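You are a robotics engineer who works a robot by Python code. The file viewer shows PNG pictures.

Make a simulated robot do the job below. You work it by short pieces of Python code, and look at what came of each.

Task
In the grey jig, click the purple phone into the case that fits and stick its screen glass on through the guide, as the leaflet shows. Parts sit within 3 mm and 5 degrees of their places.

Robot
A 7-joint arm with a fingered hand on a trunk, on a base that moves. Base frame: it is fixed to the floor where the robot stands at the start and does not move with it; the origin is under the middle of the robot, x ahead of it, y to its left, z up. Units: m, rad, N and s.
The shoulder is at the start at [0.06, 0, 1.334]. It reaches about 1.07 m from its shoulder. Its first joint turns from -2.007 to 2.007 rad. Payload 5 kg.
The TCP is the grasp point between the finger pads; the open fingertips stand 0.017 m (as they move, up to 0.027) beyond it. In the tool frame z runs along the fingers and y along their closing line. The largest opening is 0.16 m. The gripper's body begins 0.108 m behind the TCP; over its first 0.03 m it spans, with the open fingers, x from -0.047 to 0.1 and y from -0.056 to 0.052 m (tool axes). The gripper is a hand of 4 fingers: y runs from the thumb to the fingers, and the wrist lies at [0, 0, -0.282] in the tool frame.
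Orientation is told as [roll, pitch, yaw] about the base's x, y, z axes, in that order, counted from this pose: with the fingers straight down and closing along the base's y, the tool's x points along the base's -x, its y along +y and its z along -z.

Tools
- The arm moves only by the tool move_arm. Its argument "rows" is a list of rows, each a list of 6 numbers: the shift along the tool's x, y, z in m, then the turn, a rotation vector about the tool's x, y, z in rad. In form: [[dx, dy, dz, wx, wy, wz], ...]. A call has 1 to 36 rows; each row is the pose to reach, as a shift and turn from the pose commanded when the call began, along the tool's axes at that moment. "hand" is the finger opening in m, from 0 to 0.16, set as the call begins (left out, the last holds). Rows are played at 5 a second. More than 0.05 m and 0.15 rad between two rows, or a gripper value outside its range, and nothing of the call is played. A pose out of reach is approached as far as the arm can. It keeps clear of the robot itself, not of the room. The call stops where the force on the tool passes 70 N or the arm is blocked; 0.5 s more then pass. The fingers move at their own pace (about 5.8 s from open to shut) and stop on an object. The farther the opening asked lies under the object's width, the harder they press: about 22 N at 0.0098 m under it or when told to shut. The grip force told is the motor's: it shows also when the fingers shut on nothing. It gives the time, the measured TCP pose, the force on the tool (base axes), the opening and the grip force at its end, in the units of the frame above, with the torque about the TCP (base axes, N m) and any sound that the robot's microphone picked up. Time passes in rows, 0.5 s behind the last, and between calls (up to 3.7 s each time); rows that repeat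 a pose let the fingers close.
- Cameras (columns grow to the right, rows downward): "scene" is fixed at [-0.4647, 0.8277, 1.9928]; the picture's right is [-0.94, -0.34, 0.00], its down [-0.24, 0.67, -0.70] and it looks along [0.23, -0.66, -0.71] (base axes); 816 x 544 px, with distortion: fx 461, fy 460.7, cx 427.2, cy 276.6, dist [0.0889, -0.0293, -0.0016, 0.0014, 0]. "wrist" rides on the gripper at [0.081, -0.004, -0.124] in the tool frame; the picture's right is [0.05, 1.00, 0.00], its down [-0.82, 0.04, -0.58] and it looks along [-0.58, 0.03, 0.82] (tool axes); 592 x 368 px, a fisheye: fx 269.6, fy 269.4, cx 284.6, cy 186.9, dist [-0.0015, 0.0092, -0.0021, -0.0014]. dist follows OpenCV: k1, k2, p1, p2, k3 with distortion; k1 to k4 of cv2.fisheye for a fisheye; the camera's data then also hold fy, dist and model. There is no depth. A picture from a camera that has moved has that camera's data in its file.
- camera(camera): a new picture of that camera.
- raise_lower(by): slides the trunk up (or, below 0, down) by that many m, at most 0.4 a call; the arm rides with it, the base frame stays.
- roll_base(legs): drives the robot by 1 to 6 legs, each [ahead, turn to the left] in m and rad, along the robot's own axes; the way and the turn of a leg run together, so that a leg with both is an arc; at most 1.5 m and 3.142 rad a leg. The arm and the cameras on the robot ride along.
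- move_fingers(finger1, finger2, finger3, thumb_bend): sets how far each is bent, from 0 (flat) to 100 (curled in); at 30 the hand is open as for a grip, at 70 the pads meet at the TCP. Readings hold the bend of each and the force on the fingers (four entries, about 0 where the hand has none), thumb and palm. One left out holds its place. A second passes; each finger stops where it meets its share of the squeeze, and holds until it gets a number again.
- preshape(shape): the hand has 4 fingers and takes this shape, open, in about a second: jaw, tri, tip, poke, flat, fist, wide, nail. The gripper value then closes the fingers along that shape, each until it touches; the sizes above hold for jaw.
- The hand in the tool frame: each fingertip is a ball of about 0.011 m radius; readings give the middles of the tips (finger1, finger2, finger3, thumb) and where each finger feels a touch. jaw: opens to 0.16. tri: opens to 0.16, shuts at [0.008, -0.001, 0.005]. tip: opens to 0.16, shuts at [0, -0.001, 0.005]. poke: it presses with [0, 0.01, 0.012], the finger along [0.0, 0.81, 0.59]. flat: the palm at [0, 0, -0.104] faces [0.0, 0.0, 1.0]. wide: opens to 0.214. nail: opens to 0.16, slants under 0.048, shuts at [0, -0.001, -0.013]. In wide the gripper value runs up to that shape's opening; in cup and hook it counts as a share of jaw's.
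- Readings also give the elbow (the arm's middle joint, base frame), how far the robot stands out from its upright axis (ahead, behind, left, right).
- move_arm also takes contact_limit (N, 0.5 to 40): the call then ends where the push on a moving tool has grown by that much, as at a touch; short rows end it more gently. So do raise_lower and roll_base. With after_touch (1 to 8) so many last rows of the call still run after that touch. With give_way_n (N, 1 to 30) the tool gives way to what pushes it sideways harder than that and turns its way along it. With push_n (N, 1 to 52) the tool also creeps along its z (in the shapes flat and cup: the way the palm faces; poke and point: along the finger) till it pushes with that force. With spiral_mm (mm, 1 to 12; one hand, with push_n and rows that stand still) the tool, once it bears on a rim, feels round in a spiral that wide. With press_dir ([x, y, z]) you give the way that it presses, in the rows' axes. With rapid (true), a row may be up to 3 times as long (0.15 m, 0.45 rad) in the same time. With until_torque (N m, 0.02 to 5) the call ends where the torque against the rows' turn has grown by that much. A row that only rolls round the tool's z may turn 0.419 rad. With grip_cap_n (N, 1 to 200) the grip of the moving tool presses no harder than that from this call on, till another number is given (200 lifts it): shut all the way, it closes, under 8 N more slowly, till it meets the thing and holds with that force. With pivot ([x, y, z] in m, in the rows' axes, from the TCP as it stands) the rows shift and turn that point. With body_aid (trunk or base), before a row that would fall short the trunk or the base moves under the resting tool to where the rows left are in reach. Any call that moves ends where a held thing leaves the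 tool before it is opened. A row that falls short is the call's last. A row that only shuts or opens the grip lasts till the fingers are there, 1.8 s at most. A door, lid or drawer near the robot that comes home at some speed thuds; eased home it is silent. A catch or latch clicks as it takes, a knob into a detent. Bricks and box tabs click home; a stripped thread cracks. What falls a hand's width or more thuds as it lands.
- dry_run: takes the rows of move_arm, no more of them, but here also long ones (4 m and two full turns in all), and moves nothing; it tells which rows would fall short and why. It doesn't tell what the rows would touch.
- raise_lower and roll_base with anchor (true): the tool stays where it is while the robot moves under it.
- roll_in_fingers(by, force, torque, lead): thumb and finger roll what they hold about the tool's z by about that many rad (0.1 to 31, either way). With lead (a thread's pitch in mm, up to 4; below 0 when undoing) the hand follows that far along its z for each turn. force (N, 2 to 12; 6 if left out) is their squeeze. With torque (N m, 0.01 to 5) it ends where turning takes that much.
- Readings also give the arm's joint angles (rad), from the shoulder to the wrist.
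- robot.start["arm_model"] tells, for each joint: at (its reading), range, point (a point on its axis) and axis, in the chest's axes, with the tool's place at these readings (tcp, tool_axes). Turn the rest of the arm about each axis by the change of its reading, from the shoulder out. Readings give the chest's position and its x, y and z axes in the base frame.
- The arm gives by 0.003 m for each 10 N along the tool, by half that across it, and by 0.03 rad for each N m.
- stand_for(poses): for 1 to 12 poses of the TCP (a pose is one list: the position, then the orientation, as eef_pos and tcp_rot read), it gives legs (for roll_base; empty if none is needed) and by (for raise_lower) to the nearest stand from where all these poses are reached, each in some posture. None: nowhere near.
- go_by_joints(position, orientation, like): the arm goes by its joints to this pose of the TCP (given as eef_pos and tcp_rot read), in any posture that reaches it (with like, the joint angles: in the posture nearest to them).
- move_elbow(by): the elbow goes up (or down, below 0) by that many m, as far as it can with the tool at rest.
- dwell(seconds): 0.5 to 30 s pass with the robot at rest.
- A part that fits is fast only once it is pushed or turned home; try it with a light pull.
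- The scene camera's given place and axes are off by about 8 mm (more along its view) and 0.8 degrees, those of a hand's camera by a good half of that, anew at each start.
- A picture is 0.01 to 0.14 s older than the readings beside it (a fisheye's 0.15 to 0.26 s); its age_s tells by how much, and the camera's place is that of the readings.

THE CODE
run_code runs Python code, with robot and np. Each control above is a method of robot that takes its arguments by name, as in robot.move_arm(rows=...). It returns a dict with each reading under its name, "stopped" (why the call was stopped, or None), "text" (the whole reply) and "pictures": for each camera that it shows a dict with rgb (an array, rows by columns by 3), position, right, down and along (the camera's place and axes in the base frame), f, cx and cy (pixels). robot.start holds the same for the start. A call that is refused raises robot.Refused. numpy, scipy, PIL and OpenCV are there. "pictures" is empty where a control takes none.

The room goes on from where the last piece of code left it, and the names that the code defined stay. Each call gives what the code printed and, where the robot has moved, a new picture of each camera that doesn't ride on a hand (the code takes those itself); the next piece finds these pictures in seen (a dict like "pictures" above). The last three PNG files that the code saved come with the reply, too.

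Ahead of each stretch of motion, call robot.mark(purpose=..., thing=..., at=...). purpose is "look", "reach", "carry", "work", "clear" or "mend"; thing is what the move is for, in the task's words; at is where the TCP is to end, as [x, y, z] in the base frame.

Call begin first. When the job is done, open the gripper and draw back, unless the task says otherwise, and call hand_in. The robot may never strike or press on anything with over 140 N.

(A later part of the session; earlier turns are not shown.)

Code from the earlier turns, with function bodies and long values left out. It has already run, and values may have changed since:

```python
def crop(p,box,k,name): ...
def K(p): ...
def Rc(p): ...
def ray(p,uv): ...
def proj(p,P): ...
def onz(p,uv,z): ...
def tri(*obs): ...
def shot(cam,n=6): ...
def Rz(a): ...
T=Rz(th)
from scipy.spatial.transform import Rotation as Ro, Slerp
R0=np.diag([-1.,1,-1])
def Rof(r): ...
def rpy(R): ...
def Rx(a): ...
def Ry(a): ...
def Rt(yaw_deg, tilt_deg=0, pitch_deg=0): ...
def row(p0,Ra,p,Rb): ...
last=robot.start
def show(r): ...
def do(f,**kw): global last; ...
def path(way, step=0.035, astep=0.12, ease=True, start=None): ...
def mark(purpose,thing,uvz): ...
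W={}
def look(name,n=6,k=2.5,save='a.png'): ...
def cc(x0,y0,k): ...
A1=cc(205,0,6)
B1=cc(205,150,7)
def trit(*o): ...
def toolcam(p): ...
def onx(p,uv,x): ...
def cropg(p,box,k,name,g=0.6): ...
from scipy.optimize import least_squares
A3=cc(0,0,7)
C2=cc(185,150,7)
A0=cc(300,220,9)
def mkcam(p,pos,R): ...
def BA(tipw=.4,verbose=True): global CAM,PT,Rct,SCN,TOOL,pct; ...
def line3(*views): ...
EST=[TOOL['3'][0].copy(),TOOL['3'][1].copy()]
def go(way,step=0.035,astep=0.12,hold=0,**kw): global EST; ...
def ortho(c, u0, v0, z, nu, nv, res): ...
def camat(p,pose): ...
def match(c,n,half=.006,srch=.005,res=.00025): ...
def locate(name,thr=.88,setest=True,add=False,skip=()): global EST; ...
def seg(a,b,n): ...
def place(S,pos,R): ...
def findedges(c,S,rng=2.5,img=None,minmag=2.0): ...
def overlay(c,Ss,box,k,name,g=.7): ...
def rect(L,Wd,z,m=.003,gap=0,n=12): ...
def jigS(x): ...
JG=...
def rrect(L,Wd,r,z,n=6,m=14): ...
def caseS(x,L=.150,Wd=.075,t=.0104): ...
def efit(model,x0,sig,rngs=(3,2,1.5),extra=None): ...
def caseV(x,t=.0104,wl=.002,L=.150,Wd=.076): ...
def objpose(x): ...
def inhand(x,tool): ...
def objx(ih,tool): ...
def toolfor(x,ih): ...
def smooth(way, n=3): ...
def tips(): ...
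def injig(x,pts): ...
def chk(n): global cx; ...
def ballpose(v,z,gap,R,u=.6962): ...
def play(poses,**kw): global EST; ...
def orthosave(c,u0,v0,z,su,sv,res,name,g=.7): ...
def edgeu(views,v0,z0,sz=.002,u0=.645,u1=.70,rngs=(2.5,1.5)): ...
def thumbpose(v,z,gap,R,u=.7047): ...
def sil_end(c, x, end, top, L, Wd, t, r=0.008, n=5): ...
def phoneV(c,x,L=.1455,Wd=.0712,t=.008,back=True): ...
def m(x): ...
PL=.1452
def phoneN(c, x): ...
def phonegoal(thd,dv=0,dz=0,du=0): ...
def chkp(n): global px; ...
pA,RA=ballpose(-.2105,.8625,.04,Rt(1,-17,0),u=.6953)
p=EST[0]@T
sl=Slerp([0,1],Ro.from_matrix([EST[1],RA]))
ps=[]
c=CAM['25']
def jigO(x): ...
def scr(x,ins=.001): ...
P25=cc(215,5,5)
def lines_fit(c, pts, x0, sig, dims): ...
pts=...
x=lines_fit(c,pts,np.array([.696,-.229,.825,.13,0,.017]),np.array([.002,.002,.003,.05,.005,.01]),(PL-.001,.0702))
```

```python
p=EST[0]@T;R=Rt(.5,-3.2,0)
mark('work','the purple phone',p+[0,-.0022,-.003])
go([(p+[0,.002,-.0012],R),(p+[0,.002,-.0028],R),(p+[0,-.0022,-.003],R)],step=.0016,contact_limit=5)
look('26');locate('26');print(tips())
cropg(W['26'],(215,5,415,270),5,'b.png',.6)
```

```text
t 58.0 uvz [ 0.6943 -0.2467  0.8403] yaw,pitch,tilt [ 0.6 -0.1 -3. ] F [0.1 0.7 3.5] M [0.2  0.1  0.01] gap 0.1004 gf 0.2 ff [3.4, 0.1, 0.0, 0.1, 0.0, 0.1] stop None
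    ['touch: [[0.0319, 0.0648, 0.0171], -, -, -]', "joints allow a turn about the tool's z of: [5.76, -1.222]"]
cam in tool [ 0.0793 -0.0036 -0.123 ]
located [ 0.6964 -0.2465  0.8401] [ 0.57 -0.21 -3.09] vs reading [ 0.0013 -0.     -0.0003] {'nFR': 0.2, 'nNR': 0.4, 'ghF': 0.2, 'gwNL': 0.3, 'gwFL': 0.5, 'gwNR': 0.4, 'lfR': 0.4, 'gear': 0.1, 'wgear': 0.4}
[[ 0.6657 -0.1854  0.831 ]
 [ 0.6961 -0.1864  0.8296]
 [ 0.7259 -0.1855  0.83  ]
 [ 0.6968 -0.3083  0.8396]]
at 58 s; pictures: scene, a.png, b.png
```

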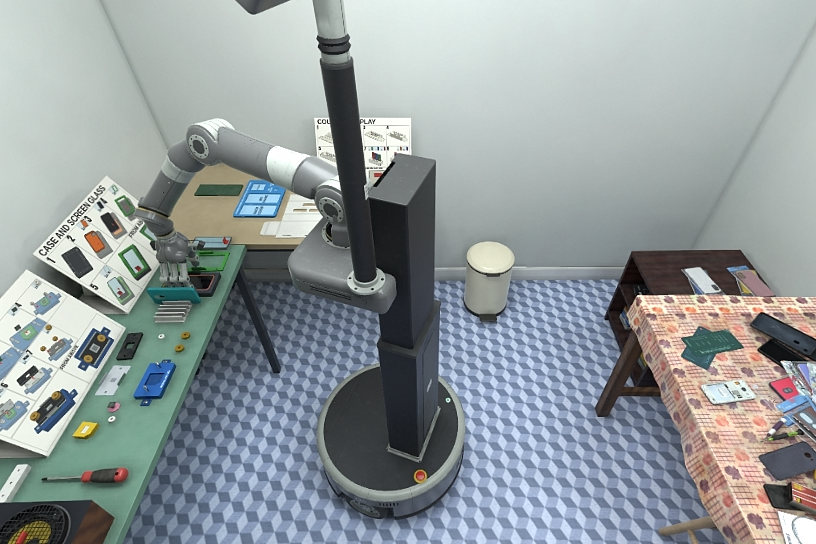

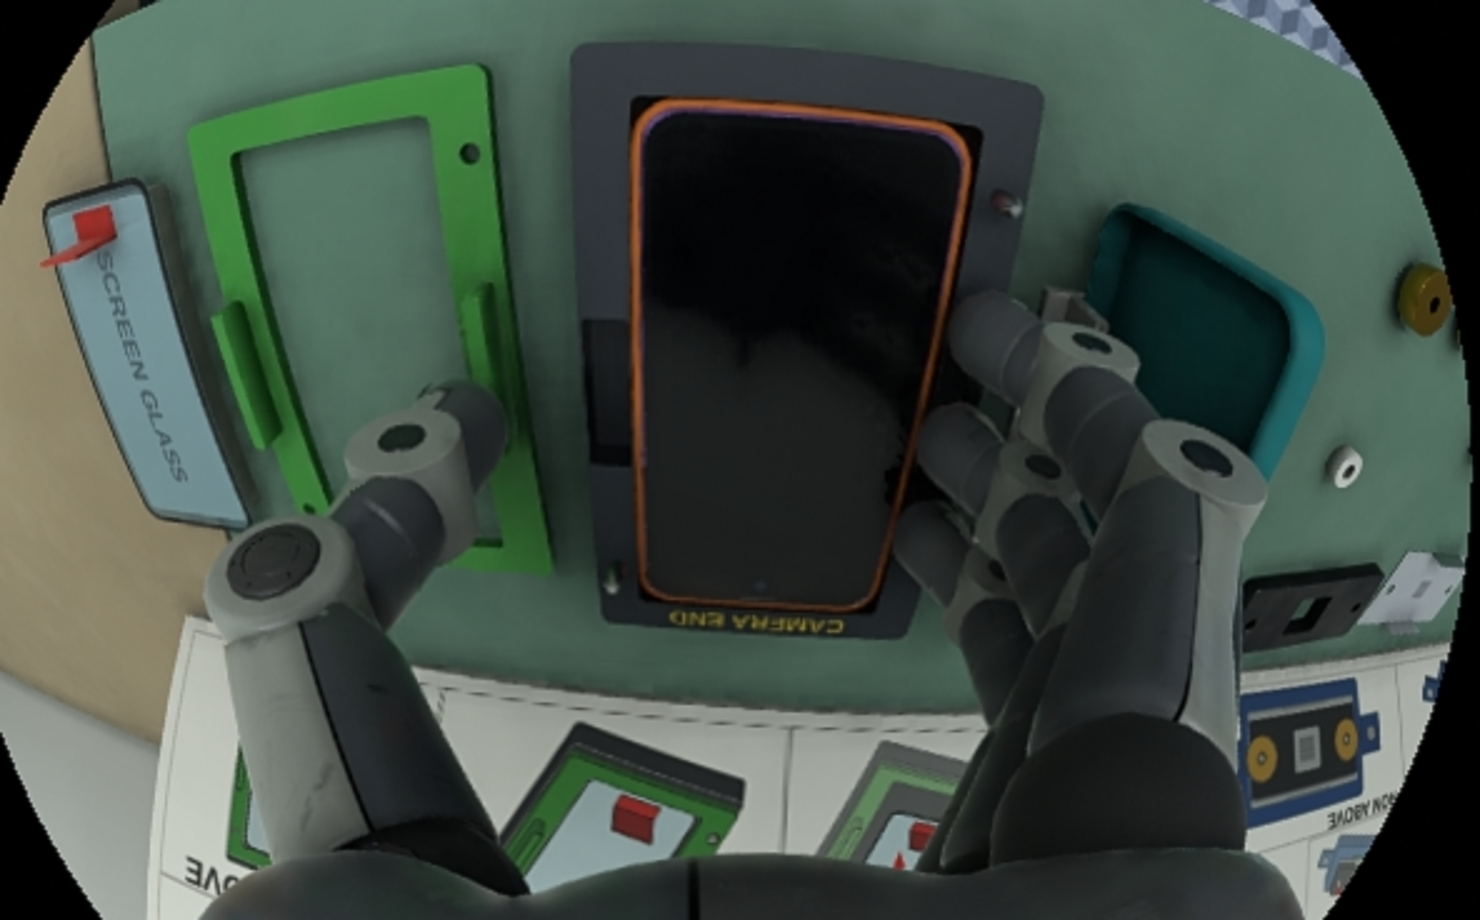

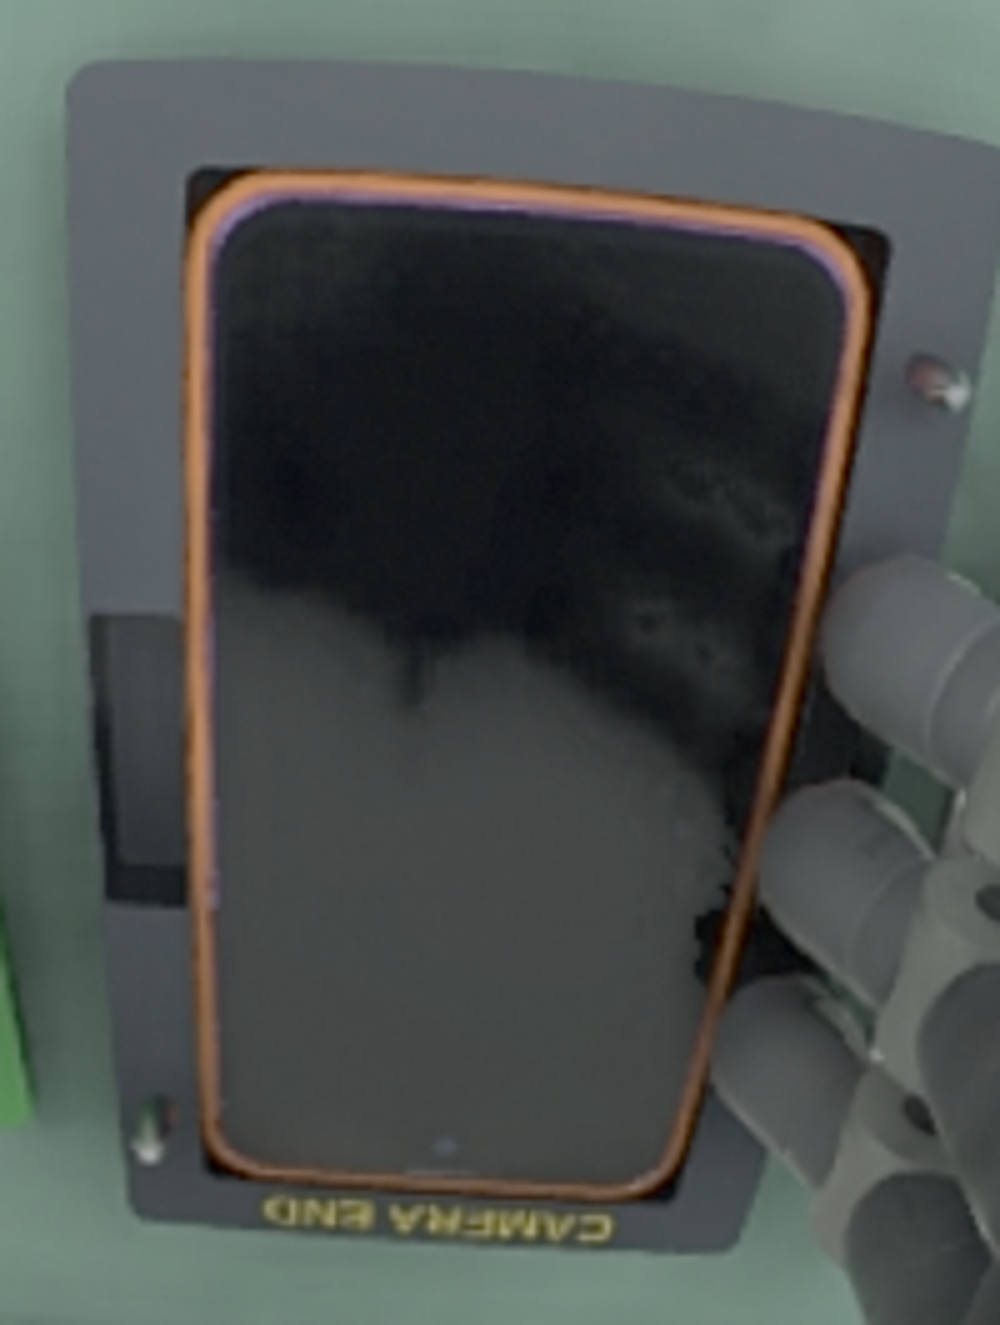

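```python
R=Rt(1,-2,0)
mark('work','the purple phone',ballpose(-.2305,.830,.1,R)[0])
p=EST[0]@T
go(smooth([(p+[0,-.002,.009],R),ballpose(-.2285,.840,.1,R,u=.696),ballpose(-.2305,.8325,.1,R,u=.696)]),step=.009)
r=do(robot.move_arm,rows=[[0]*6]*8,push_n=20); print(r['text'])
look('27',save=None);locate('27');print(tips())
cropg(W['27'],(250,5,500,290),4,'b.png',.6)
```

```text
t 59.7 uvz [ 0.6959 -0.292   0.8392] yaw,pitch,tilt [ 1.2 -0.1 -2.2] F [-0.4 -0.3  1.4] M [ 0.13  0.03 -0.01] gap 0.0997 gf 0.0 ff [0.3, 1.5, 0.1, 0.0, 0.0, 0.1] stop None
    ['touch: [[0.0238, 0.0637, 0.0191], [-0.0045, 0.0641, 0.0181], -, -]', "joints allow a turn about the tool's z of: [5.76, -1.047]"]
t 61.7 uvz [ 0.6956 -0.2927  0.8361] yaw,pitch,tilt [ 1.3 -0.2 -0.3] F [-3.2 -1.6 19.4] M [1.21 0.07 0.21] gap 0.1003 gf 0.0 ff [6.4, 6.4, 6.7, 0.0, 0.1, 0.0] stop None
    ['mean force: [-1.79, -1.59, 16.06]', 'touch: [[0.0318, 0.0637, 0.0179], [0.0005, 0.0635, 0.0182], [-0.0291, 0.0645, 0.0175], -]', "joints allow a turn about the tool's z of: [5.76, -1.047]", 'heard: snap']
time_s: 61.7
eef_pos: [0.7534, -0.0444, 0.8361]
tcp_rot: [-0.005, -0.004, 0.363]
contact_force: [-2.5, -2.6, 19.4]
mean force: [-1.79, -1.59, 16.06]
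moment: [1.12, 0.47, 0.21]
finger_gap: 0.1003
grasp_force: 0.0
shape: jaw
bend: [45.0, 45.0, 45.0, 45.0]
finger forces: [6.4, 6.4, 6.7, 0.0, 0.1, 0.0]
fingertips: [[0.0303, 0.0612, 0.006], [-0.0004, 0.0616, 0.0054], [-0.0301, 0.0612, 0.0069], [0.0001, -0.0623, 0.0045]]
touch: [[0.0318, 0.0637, 0.0179], [0.0005, 0.0635, 0.0182], [-0.0291, 0.0645, 0.0175], -]
joint angles: [0.19, 1.401, 0.267, 0.967, -0.623, 0.944, -2.065]
elbow: [0.4435, -0.0641, 1.3596]
joints allow a turn about the tool's z of: [5.76, -1.047]
trunk travel left (down, up): [-0.942, 0.048]
robot x, y, heading: [-0.0012, 0.001, 0.003]
stands out: [0.809, 0.302, 0.345, 0.345]
chest position: [-0.0019, 0.0001, 1.3335]
chest axes: [[1.0, 0.0, 0.0014], [0.0, 1.0, 0.0001], [-0.0014, -0.0001, 1.0]]
heard: snap
cam in tool [ 0.0807 -0.0036 -0.1235]
located [ 0.6979 -0.2924  0.8366] [ 1.32 -0.24 -0.35] vs reading [0.0021 0.0002 0.0001] {'nFR': 0.0, 'gwNL': 0.2, 'gwNR': 0.1}
[[ 0.6662 -0.2319  0.8301]
 [ 0.6969 -0.2308  0.8308]
 [ 0.7266 -0.2305  0.8294]
 [ 0.6992 -0.3547  0.8324]]
at 62 s; pictures: scene, b.png
```

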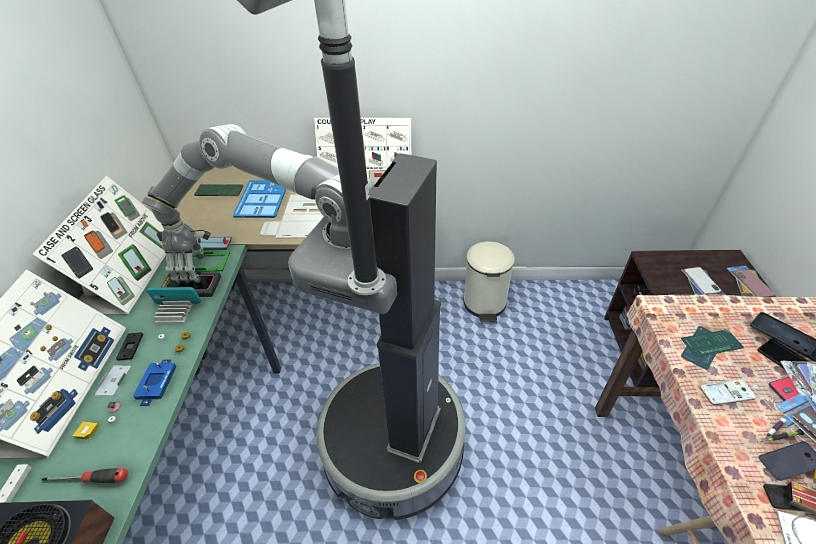

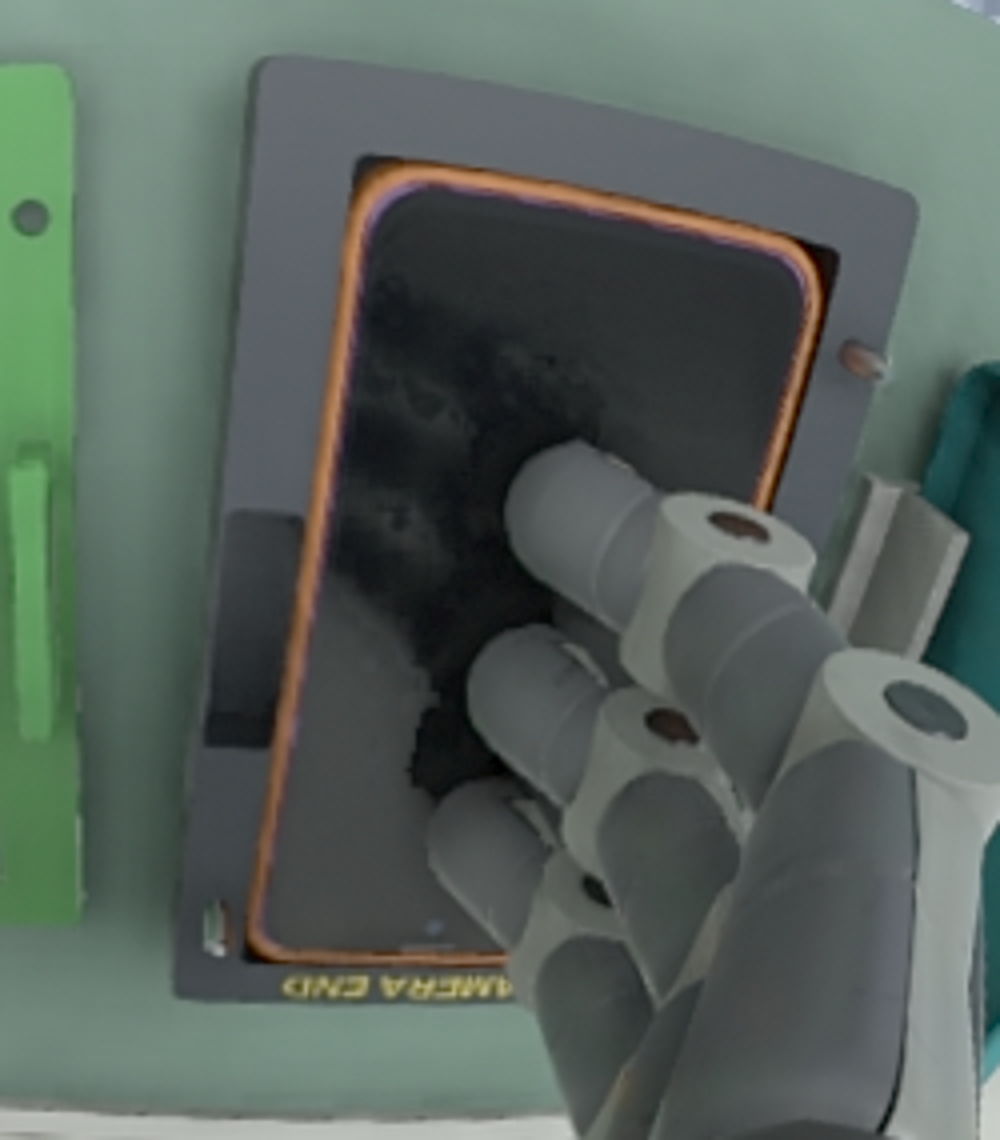

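```python
def guideS(x): return place(np.vstack([rect(x[4],x[5],0,.005,gap=.035),rect(x[6],x[7],0,.006,gap=.035)]),x[:3],Rz(x[3]))
GD=efit(lambda x:[(CAM[v],guideS(x)) for v in ('1','2','3','7','21','25')],[.6987,-.3545,.8067,.051,.143,.069,.168,.101],[.002,.002,.001,.01,.002,.002,.003,.003])
def ing(P): return (np.array(P)-GD[:3])@Rz(GD[3])
print(ing(PT['ghN']),ing(PT['ghF']))
cropg(W['27'],(20,0,290,250),5,'a.png',.7)
cropg(W['25'],(70,15,235,235),6,'b.png',.7)
cropg(W['21'],(105,10,265,185),7,'c.png',.7)
```

```text
fit [ 0.6988 -0.3544  0.8067  0.0505  0.1432  0.0691  0.1658  0.1019] n 655 med 0.13 inl 0.95
[-0.0603  0.0449  0.0001] [ 0.0598 -0.045   0.0001]
at 62 s; pictures: a.png, b.png, c.png
```

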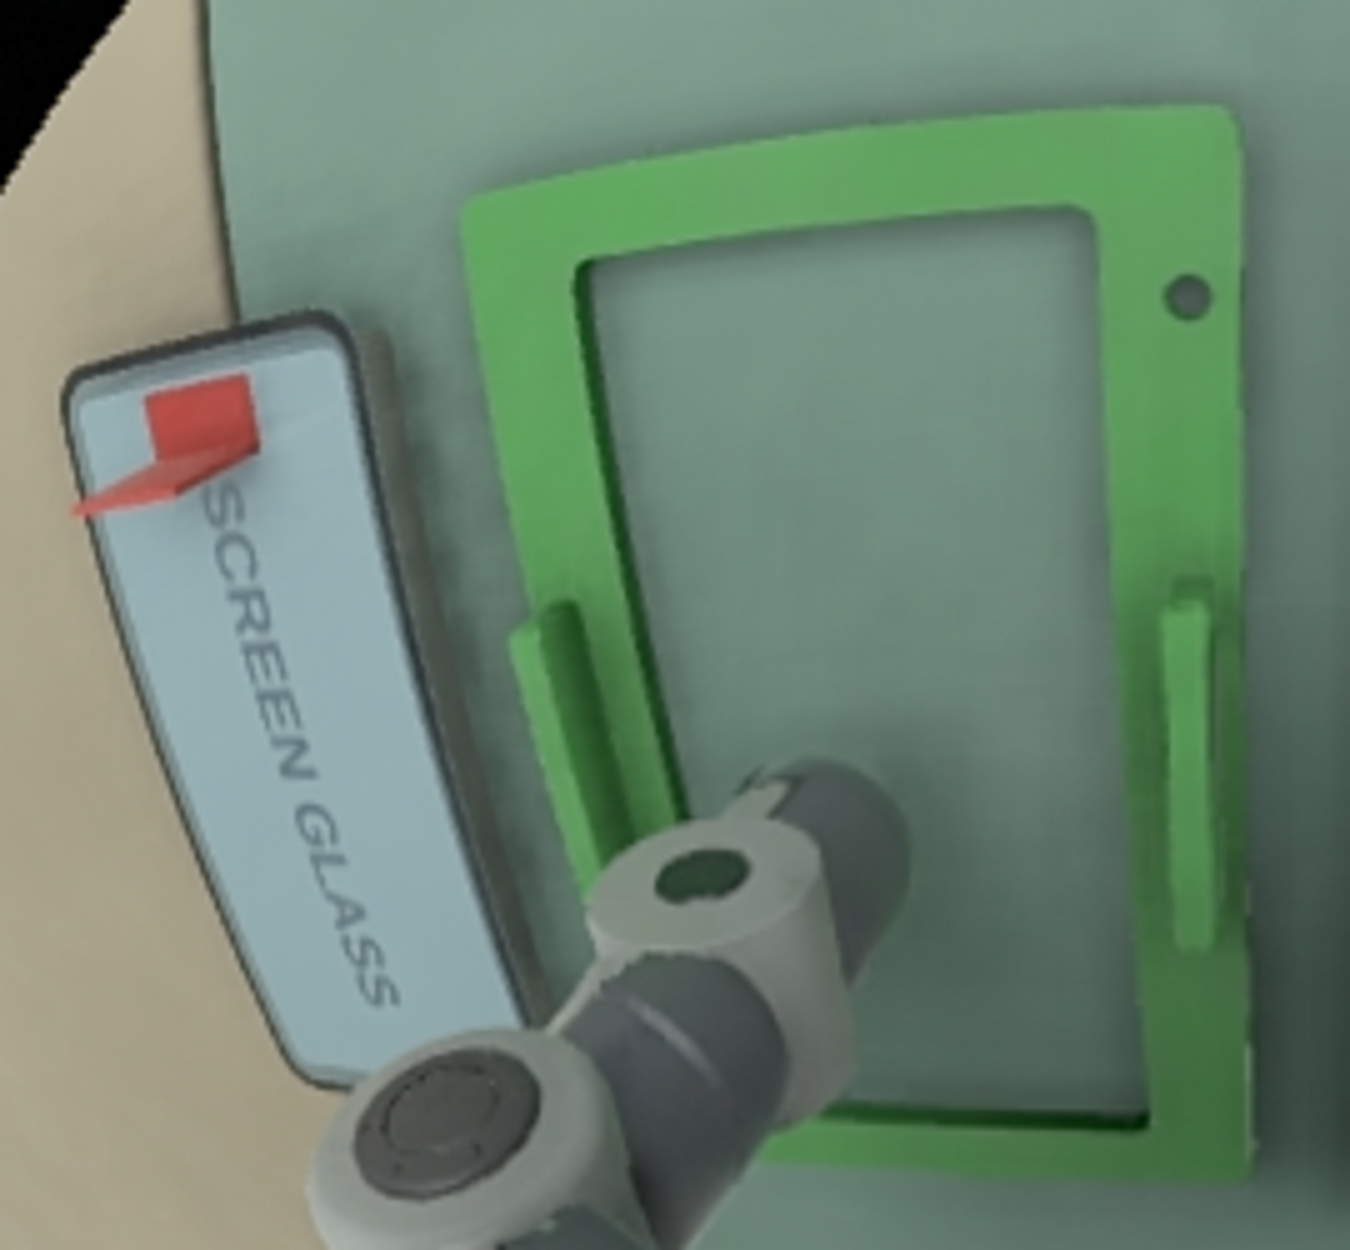

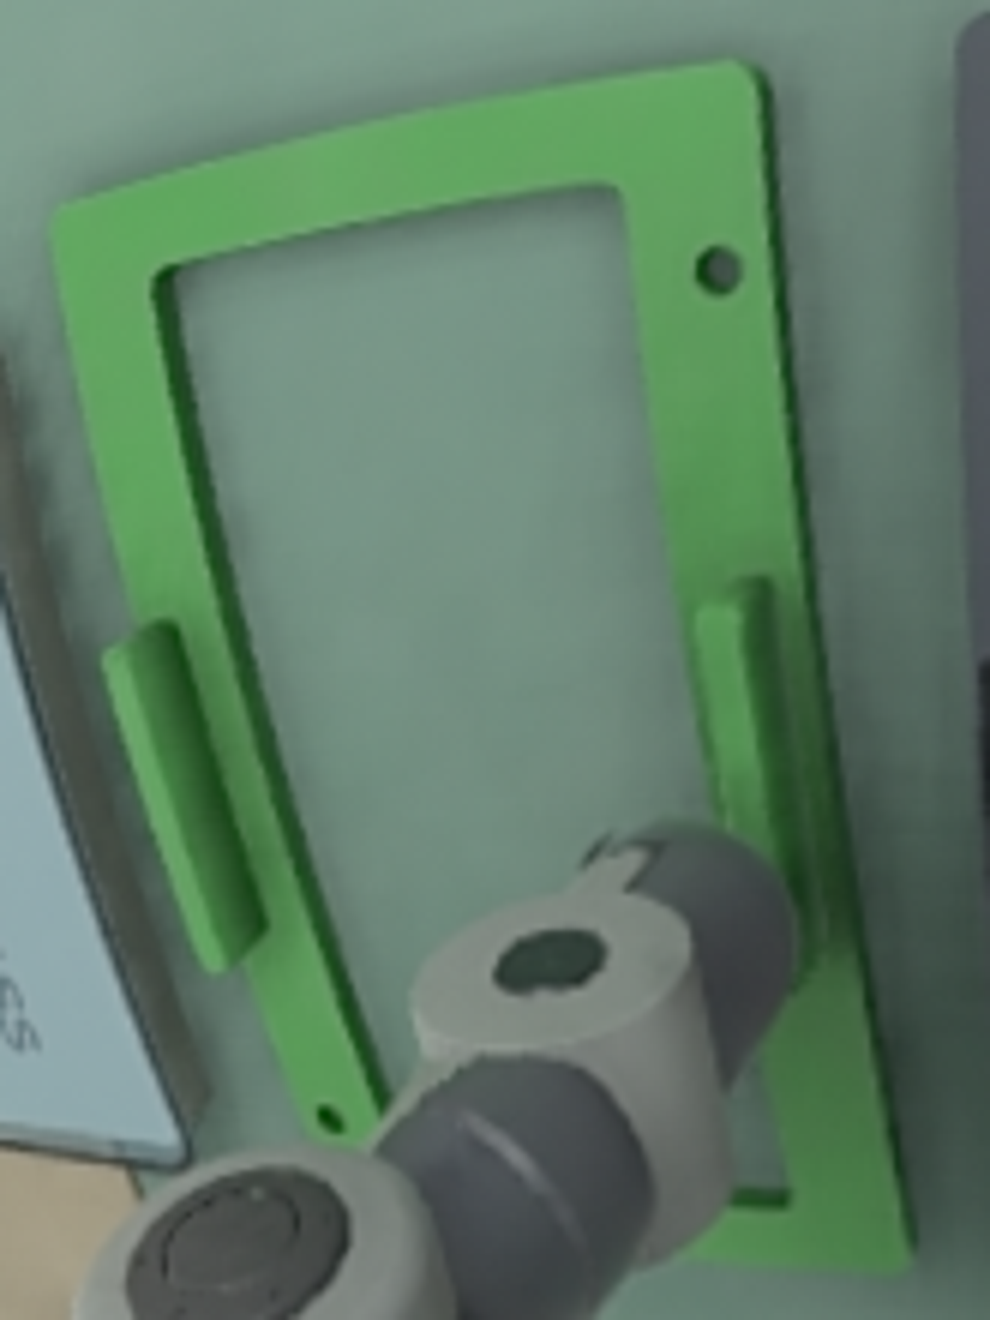

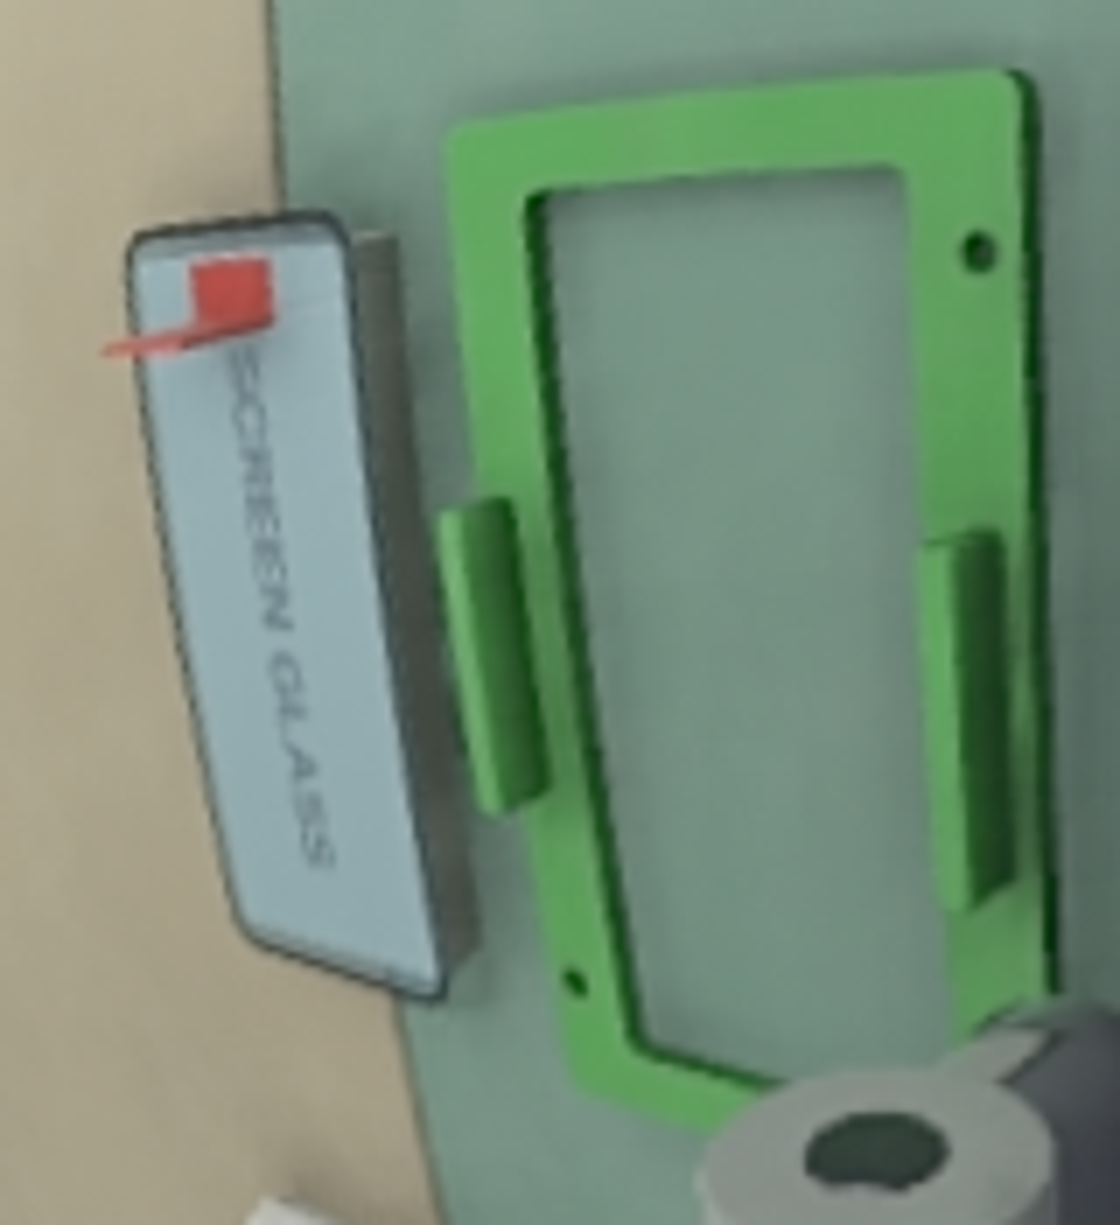

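```python
G27=cc(20,0,5);G25=cc(70,15,6);G21=cc(105,10,7)
def relocate(n,models,setest=True,rngs=(3,2,1.5)):
    global EST
    p0,R=TOOL[n]
    pose=lambda x:(p0+x[:3],Ro.from_rotvec(x[3:]).as_matrix()@R)
    x=efit(lambda x:[(camat(W[n],pose(x)),S) for S in models],np.zeros(6),[.0012]*3+[.004]*3,rngs=rngs)
    TOOL[n]=pose(x);CAM[n]=camat(W[n],TOOL[n])
    if setest: EST=[TOOL[n][0].copy(),TOOL[n][1].copy()]
    print('relocated',TOOL[n][0]@T,Ro.from_matrix(T.T@TOOL[n][1]@R0).as_euler('zyx',degrees=True).round(2))
    return CAM[n]
relocate('27',[guideS(GD),jigO(JG)])
print('ribs')
print(ing(trit((CAM['27'],G27(1163,603)),(CAM['25'],G25(697,604)),(CAM['21'],G21(918,543)))))
print(ing(trit((CAM['27'],G27(1208,603)),(CAM['25'],G25(742,603)),(CAM['21'],G21(953,543)))))
print(ing(trit((CAM['27'],G27(1213,948)),(CAM['21'],G21(975,912)))))
print(ing(trit((CAM['27'],G27(508,635)),(CAM['25'],G25(101,655)),(CAM['21'],G21(438,513)),(CAM['1'],B1(428,728)))))
print('tab')
trit((CAM['27'],G27(72,513)),(CAM['21'],G21(100,353)),(CAM['1'],B1(202,1076)),(CAM['0'],A0(264,516)))
trit((CAM['27'],G27(175,492)),(CAM['21'],G21(183,349)),(CAM['0'],A0(358,496)))
trit((CAM['27'],G27(248,375)),(CAM['21'],G21(271,257)),(CAM['1'],B1(155,890)))
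trit((CAM['27'],G27(144,397)),(CAM['21'],G21(191,262)),(CAM['1'],B1(149,997)))
trit((CAM['27'],G27(260,450)),(CAM['21'],G21(274,322)),(CAM['1'],B1(221,898)))
def glassS(x): return place(rect(x[4],x[5],0,.012),x[:3],Rz(x[3]))
cs=onz(CAM['1'],[B1(122,780),B1(945,862),B1(862,1152),B1(103,1088)],.815)@T;print(cs)
GL=efit(lambda x:[(CAM[v],glassS(x)[:42]) for v in ('1','7','21','25','27')],np.r_[cs.mean(0),.02,.141,.067],[.003,.003,.003,.02,.003,.003],rngs=(2,1.5,1.5))
overlay(CAM['27'],[glassS(GL)],(20,40,160,240),6,'a.png')
def inj(P): return (np.array(P)-JG[:3])@Rz(JG[3])
print('pins')
print(inj(trit((CAM['3'],A3(1038,307)),(CAM['16'],cc(215,5,7)(1270,527)),(CAM['1'],A1(337,230)))))
print(inj(trit((CAM['3'],A3(687,1140)),(CAM['16'],cc(215,150,8)(165,660)),(CAM['2'],C2(1030,785)))))
print(inj(onz(CAM['16'],[cc(215,5,7)(1227,497),cc(215,150,8)(182,585)],JG[2])@T))
print((onz(CAM['27'],[G27(1164,298),G27(1212,298)],GD[2])@T))
```

```text
fit [-0.0001  0.0003  0.0003 -0.0023  0.0008 -0.0027] n 151 med 0.13 inl 0.96
relocated [ 0.6979 -0.2921  0.8368] [ 1.17 -0.15 -0.46]
ribs
[ 0.6714 -0.3134  0.8177] [[-0.0, 0.1], [-0.0, 0.2], [0.1, -0.2]]
[-0.0252  0.0424  0.011 ]
[ 0.6709 -0.308   0.818 ] [[0.1, -0.0], [-0.1, -0.1], [0.0, 0.1]]
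[-0.0255  0.0478  0.0114]
[ 0.7215 -0.3061  0.8168] [[0.1, -0.5], [-0.2, 0.3]]
[0.0251 0.0471 0.0102]
[ 0.6772 -0.4046  0.8167] [[-0.3, -0.1], [-0.1, -0.2], [-0.0, 0.2], [0.1, -0.2]]
[-0.0241 -0.049   0.01  ]
tab
[ 0.6482 -0.4689  0.8339] [[-0.1, 0.2], [0.1, -0.2], [-0.1, -0.3], [-0.1, 0.2]]
[ 0.6481 -0.4459  0.8328] [[0.1, 0.6], [-0.4, -0.1], [0.0, -0.2]]
[ 0.6368 -0.4459  0.8137] [[-0.2, -0.3], [-0.2, -0.2], [0.5, -0.2]]
[ 0.6371 -0.47    0.8135] [[-0.1, -0.3], [-0.1, -0.0], [0.2, -0.1]]
[ 0.6478 -0.445   0.8149] [[0.1, -0.3], [-0.1, 0.0], [0.2, -0.0]]
[[ 0.6291 -0.4243  0.815 ]
 [ 0.769  -0.4212  0.815 ]
 [ 0.7719 -0.4892  0.815 ]
 [ 0.63   -0.4924  0.815 ]]
fit [ 0.7004 -0.4562  0.8152  0.012   0.1414  0.0667] n 185 med 0.12 inl 0.94
pins
[ 0.6358 -0.1861  0.8318] [[0.1, 0.2], [-0.5, 0.5], [-0.5, -0.2]]
[-0.06    0.0447  0.0115]
[ 0.7574 -0.2737  0.8312] [[-0.1, 0.1], [0.3, -0.2], [0.0, 0.1]]
[ 0.0601 -0.045   0.0109]
[[-0.0601  0.0449  0.    ]
 [ 0.0608 -0.0458  0.    ]]
[[ 0.6367 -0.3155  0.8067]
 [ 0.6365 -0.3099  0.8067]]
at 62 s; pictures: a.png
```

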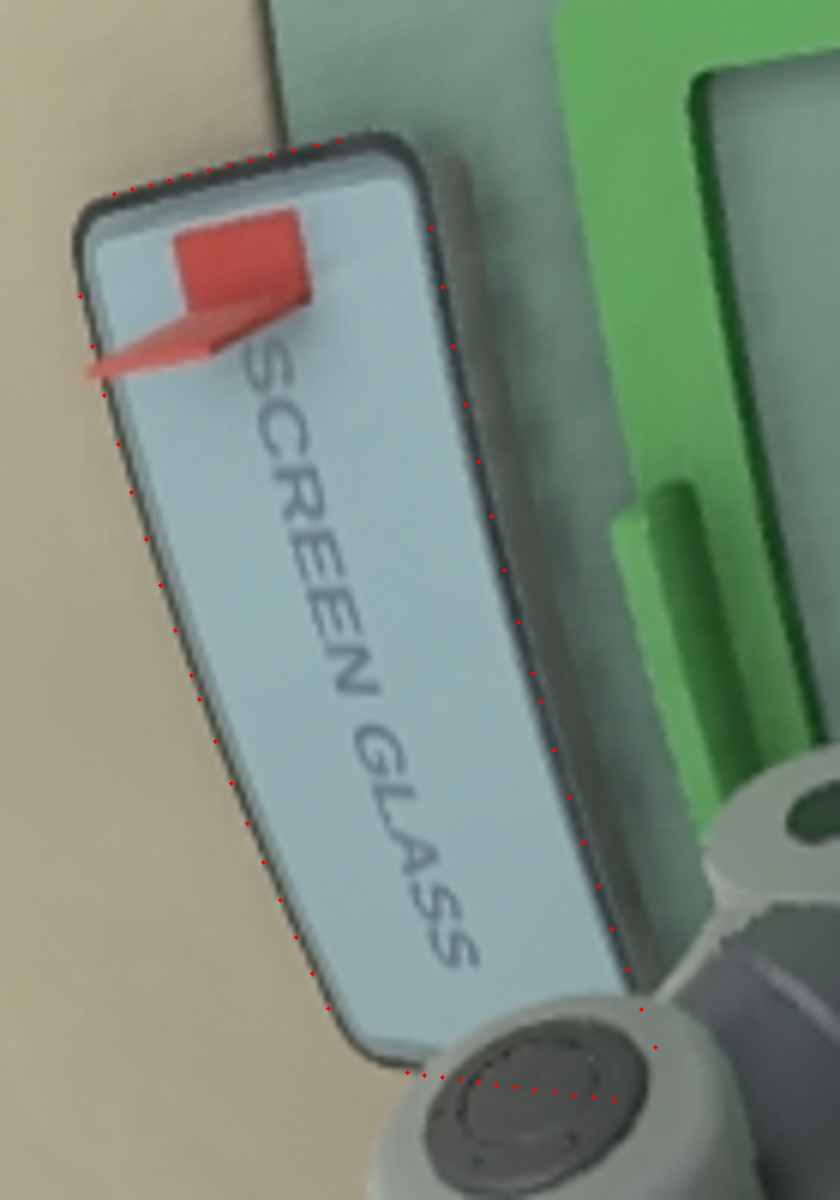

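```python
EST=[EST[0]-[0,0,.005],Rt(1.1,-2.2)]
def thumbtrue(v,z,gap,R,u=.7015): return (np.array([u,v,z])-(R@[0,-.0144-gap/2,.0042])@T,R)
tg=thumbtrue(-.4137,.833,.097,Rt(2.3,5))
mark('reach','the guide',thumbtrue(-.4205,.816,.097,Rt(2.3,1))[0])
p=EST[0]@T
go(smooth([(p+[0,-.002,.024],Rt(1.2,-1)),(tg[0]+[0,.006,.012],tg[1]),tg]),step=.012,hand=.097)
look('28');locate('28');relocate('28',[guideS(GD),jigO(JG)]);print(tips())
```

```text
t 63.8 uvz [ 0.6962 -0.3506  0.8371] yaw,pitch,tilt [2.3 0.3 5. ] F [ 0.9 -0.2 -0.4] M [-0.02  0.02  0.03] gap 0.0955 gf 0.1 ff [0.1, 0.0, 0.0, 0.0, 0.1, 0.0] stop None
    ["joints allow a turn about the tool's z of: [5.76, -0.698]"]
cam in tool [ 0.0809 -0.0043 -0.1222]
located [ 0.6978 -0.35    0.8376] [2.23 0.27 5.19] vs reading [0.0016 0.0007 0.0008] {'nNL': 0.1, 'ghF': 0.1}
fit [ 0.0002  0.0001  0.     -0.002   0.0037 -0.0004] n 162 med 0.13 inl 0.94
relocated [ 0.6981 -0.3499  0.8376] [2.19 0.5  5.16]
[[ 0.6659 -0.2915  0.8374]
 [ 0.6956 -0.2916  0.8372]
 [ 0.7252 -0.291   0.8363]
 [ 0.7003 -0.4104  0.8277]]
at 64 s; pictures: scene, a.png
```

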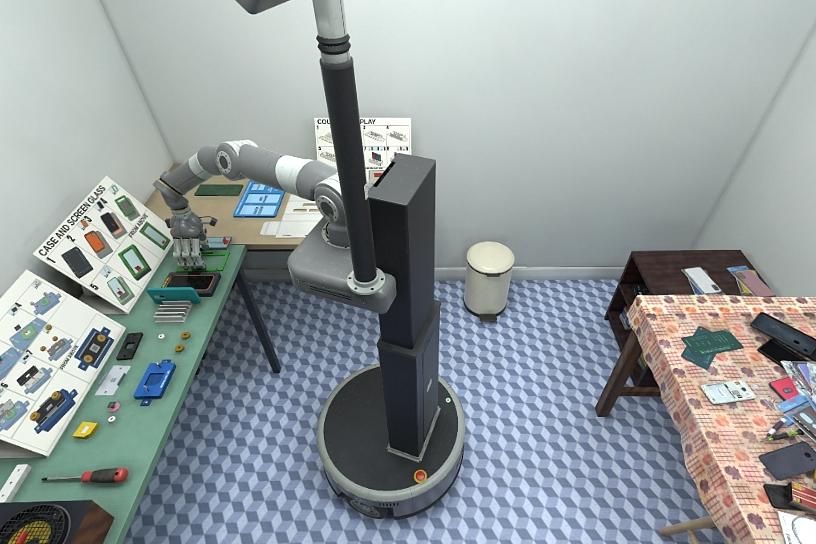

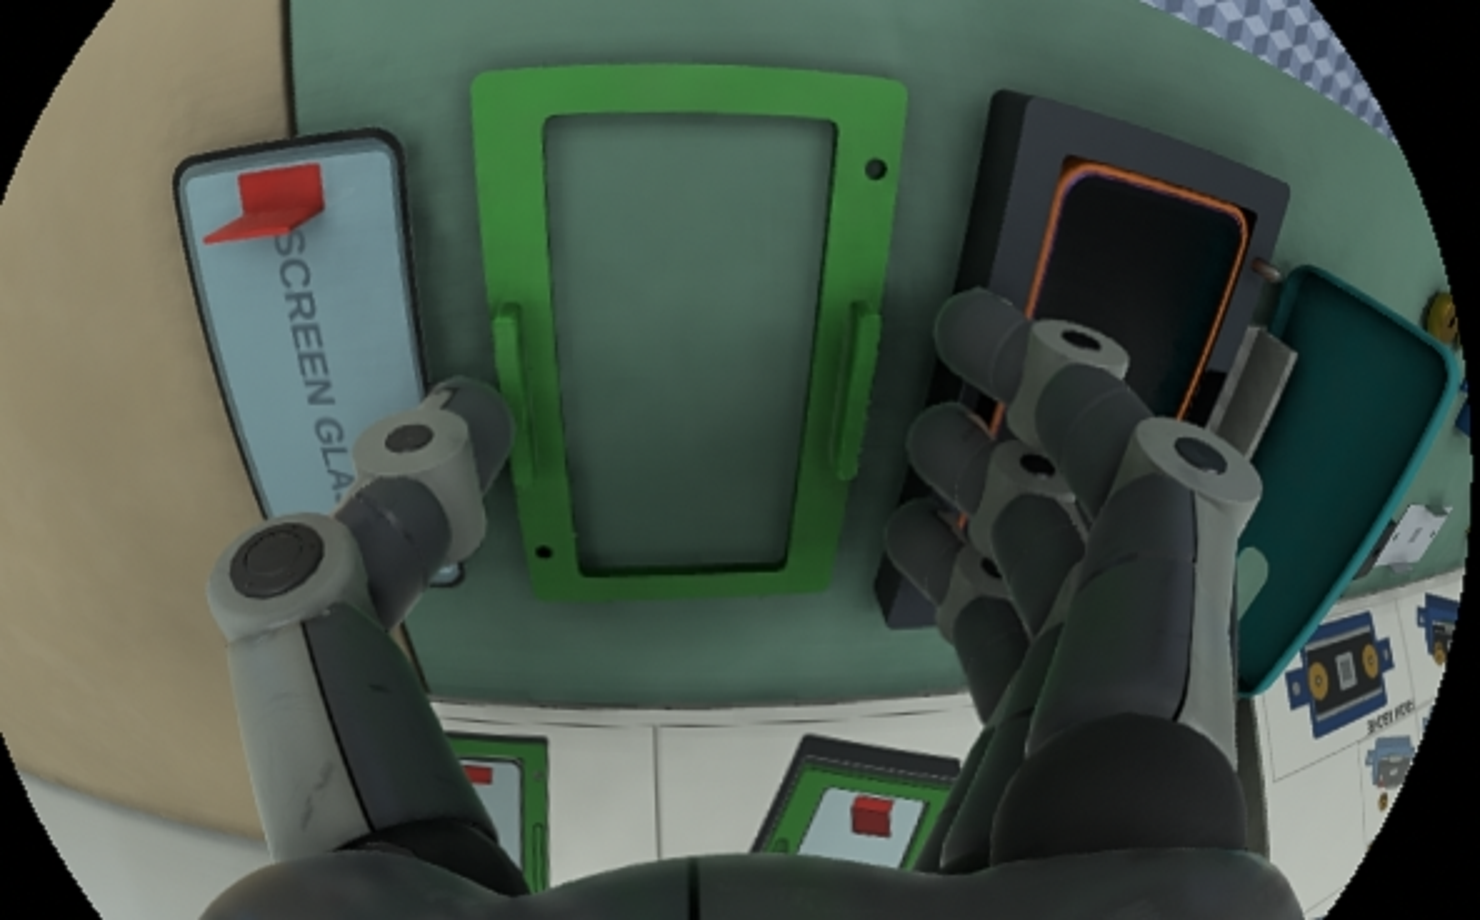

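```python
g=.0955
way=[thumbtrue(-.4135,.8250,g,Rt(2.3,5,0.2)),thumbtrue(-.4180,.8240,g,Rt(2.3,3.5)),thumbtrue(-.4203,.8230,g,Rt(2.3,1.3)),thumbtrue(-.4228,.8220,g,Rt(2.3,1.3))]
r=go(way,step=.0025,astep=.025,contact_limit=3)
look('29');locate('29',skip=[n for n in PT if n[0]=='g' and n!='gear']);c=relocate('29',[jigO(JG)]);print(tips())
GD2=efit(lambda x:[(c,guideS(np.r_[x,GD[4:]]))],GD[:4]+[0,-.002,0,0],[.002,.003,.001,.02],rngs=(6,3,1.5))
GL2=efit(lambda x:[(c,glassS(np.r_[x,GL[4:]]))],GL[:4]+[0,-.008,0,0],[.002,.004,.0005,.03],rngs=(6,3,1.5))
overlay(c,[guideS(np.r_[GD2,GD[4:]]),glassS(np.r_[GL2,GL[4:]]),jigO(JG)],(50,10,540,270),3,'a.png')
```

```text
t 65.5 uvz [ 0.6991 -0.3551  0.8315] yaw,pitch,tilt [ 2.4 -0.5  3.1] F [0.1 2.1 0.3] M [0.02 0.02 0.01] gap 0.0961 gf 0.0 ff [0.0, 0.1, 0.1, 0.0, 2.2, 0.1] stop stopped in row 6: the force on the tool changed by as much as was asked; the commanded pose now lies on the row's line, as far along as the tool got
    ['touch: [-, -, -, [0.0078, -0.0686, 0.0145]]', "joints allow a turn about the tool's z of: [5.76, -0.698]", "stopped in row 6: the force on the tool changed by as much as was asked; the commanded pose now lies on the row's line, as far along as the tool got"]
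cam in tool [ 0.0818 -0.0048 -0.1231]
located [ 0.6987 -0.3556  0.8316] [ 2.32 -0.49  3.12] vs reading [0. 0. 0.] {}
fit [ 0.0012  0.0005 -0.0002 -0.0019  0.0016 -0.0022] n 43 med 0.13 inl 0.81
relocated [ 0.7    -0.3555  0.8315] [ 2.19 -0.37  3.04]
[[ 0.6679 -0.2971  0.8286]
 [ 0.6976 -0.2972  0.8288]
 [ 0.7272 -0.2966  0.8284]
 [ 0.7021 -0.4148  0.8245]]
fit [ 0.6985 -0.3545  0.8068  0.0506] n 120 med 0.12 inl 0.99
fit [ 0.7009 -0.4614  0.8154 -0.0323] n 36 med 0.59 inl 0.53
at 66 s; pictures: scene, a.png
```

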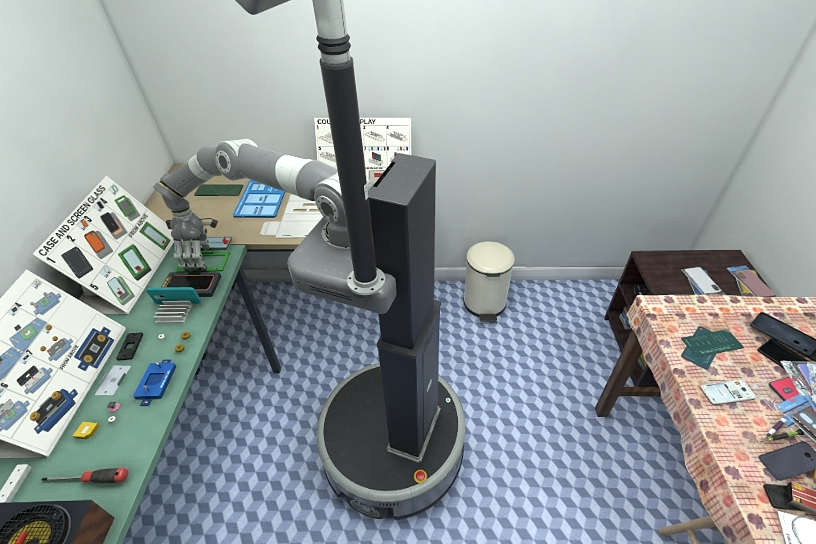

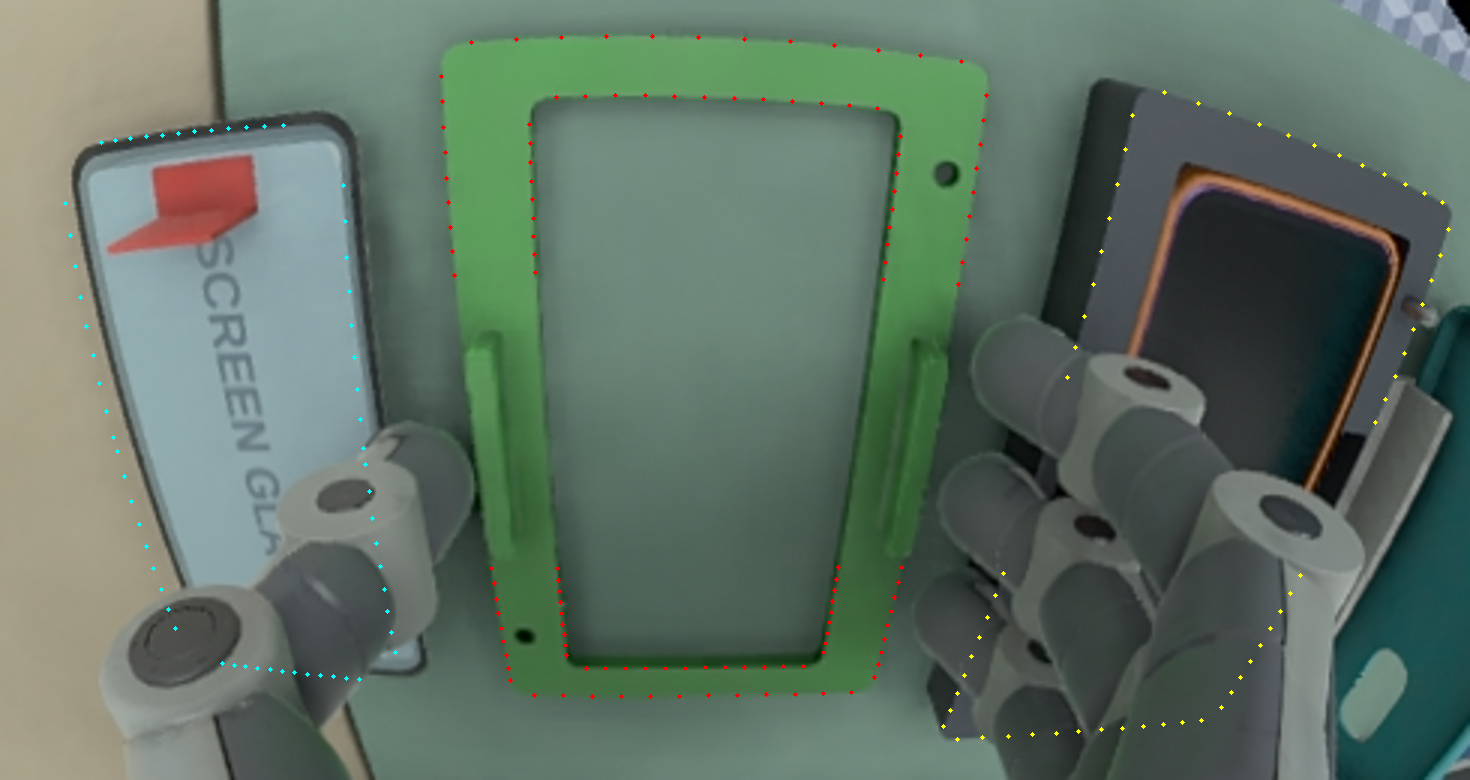

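```python
for n in('28','29'):
    GL2=efit(lambda x:[(CAM[n],glassS(np.r_[x,GL[4:]]))],GL[:4],[.002,.004,.0003,.03],rngs=(2,1.5))
cropg(W['29'],(60,35,260,250),6,'a.png',.7)
print((np.array(last['touch'][3])@EST[1].T+EST[0])@T,last['fingertips'])
```

```text
fit [ 0.7004 -0.4565  0.815   0.0144] n 45 med 0.14 inl 0.69
fit [ 0.7    -0.4564  0.8151  0.0092] n 42 med 0.11 inl 0.81
[ 0.6949 -0.4234  0.8133] [[0.0299, 0.0593, 0.0058], [0.0002, 0.0581, 0.0057], [-0.0294, 0.0575, 0.0064], [0.0002, -0.0597, 0.0038]]
at 66 s; pictures: a.png
```

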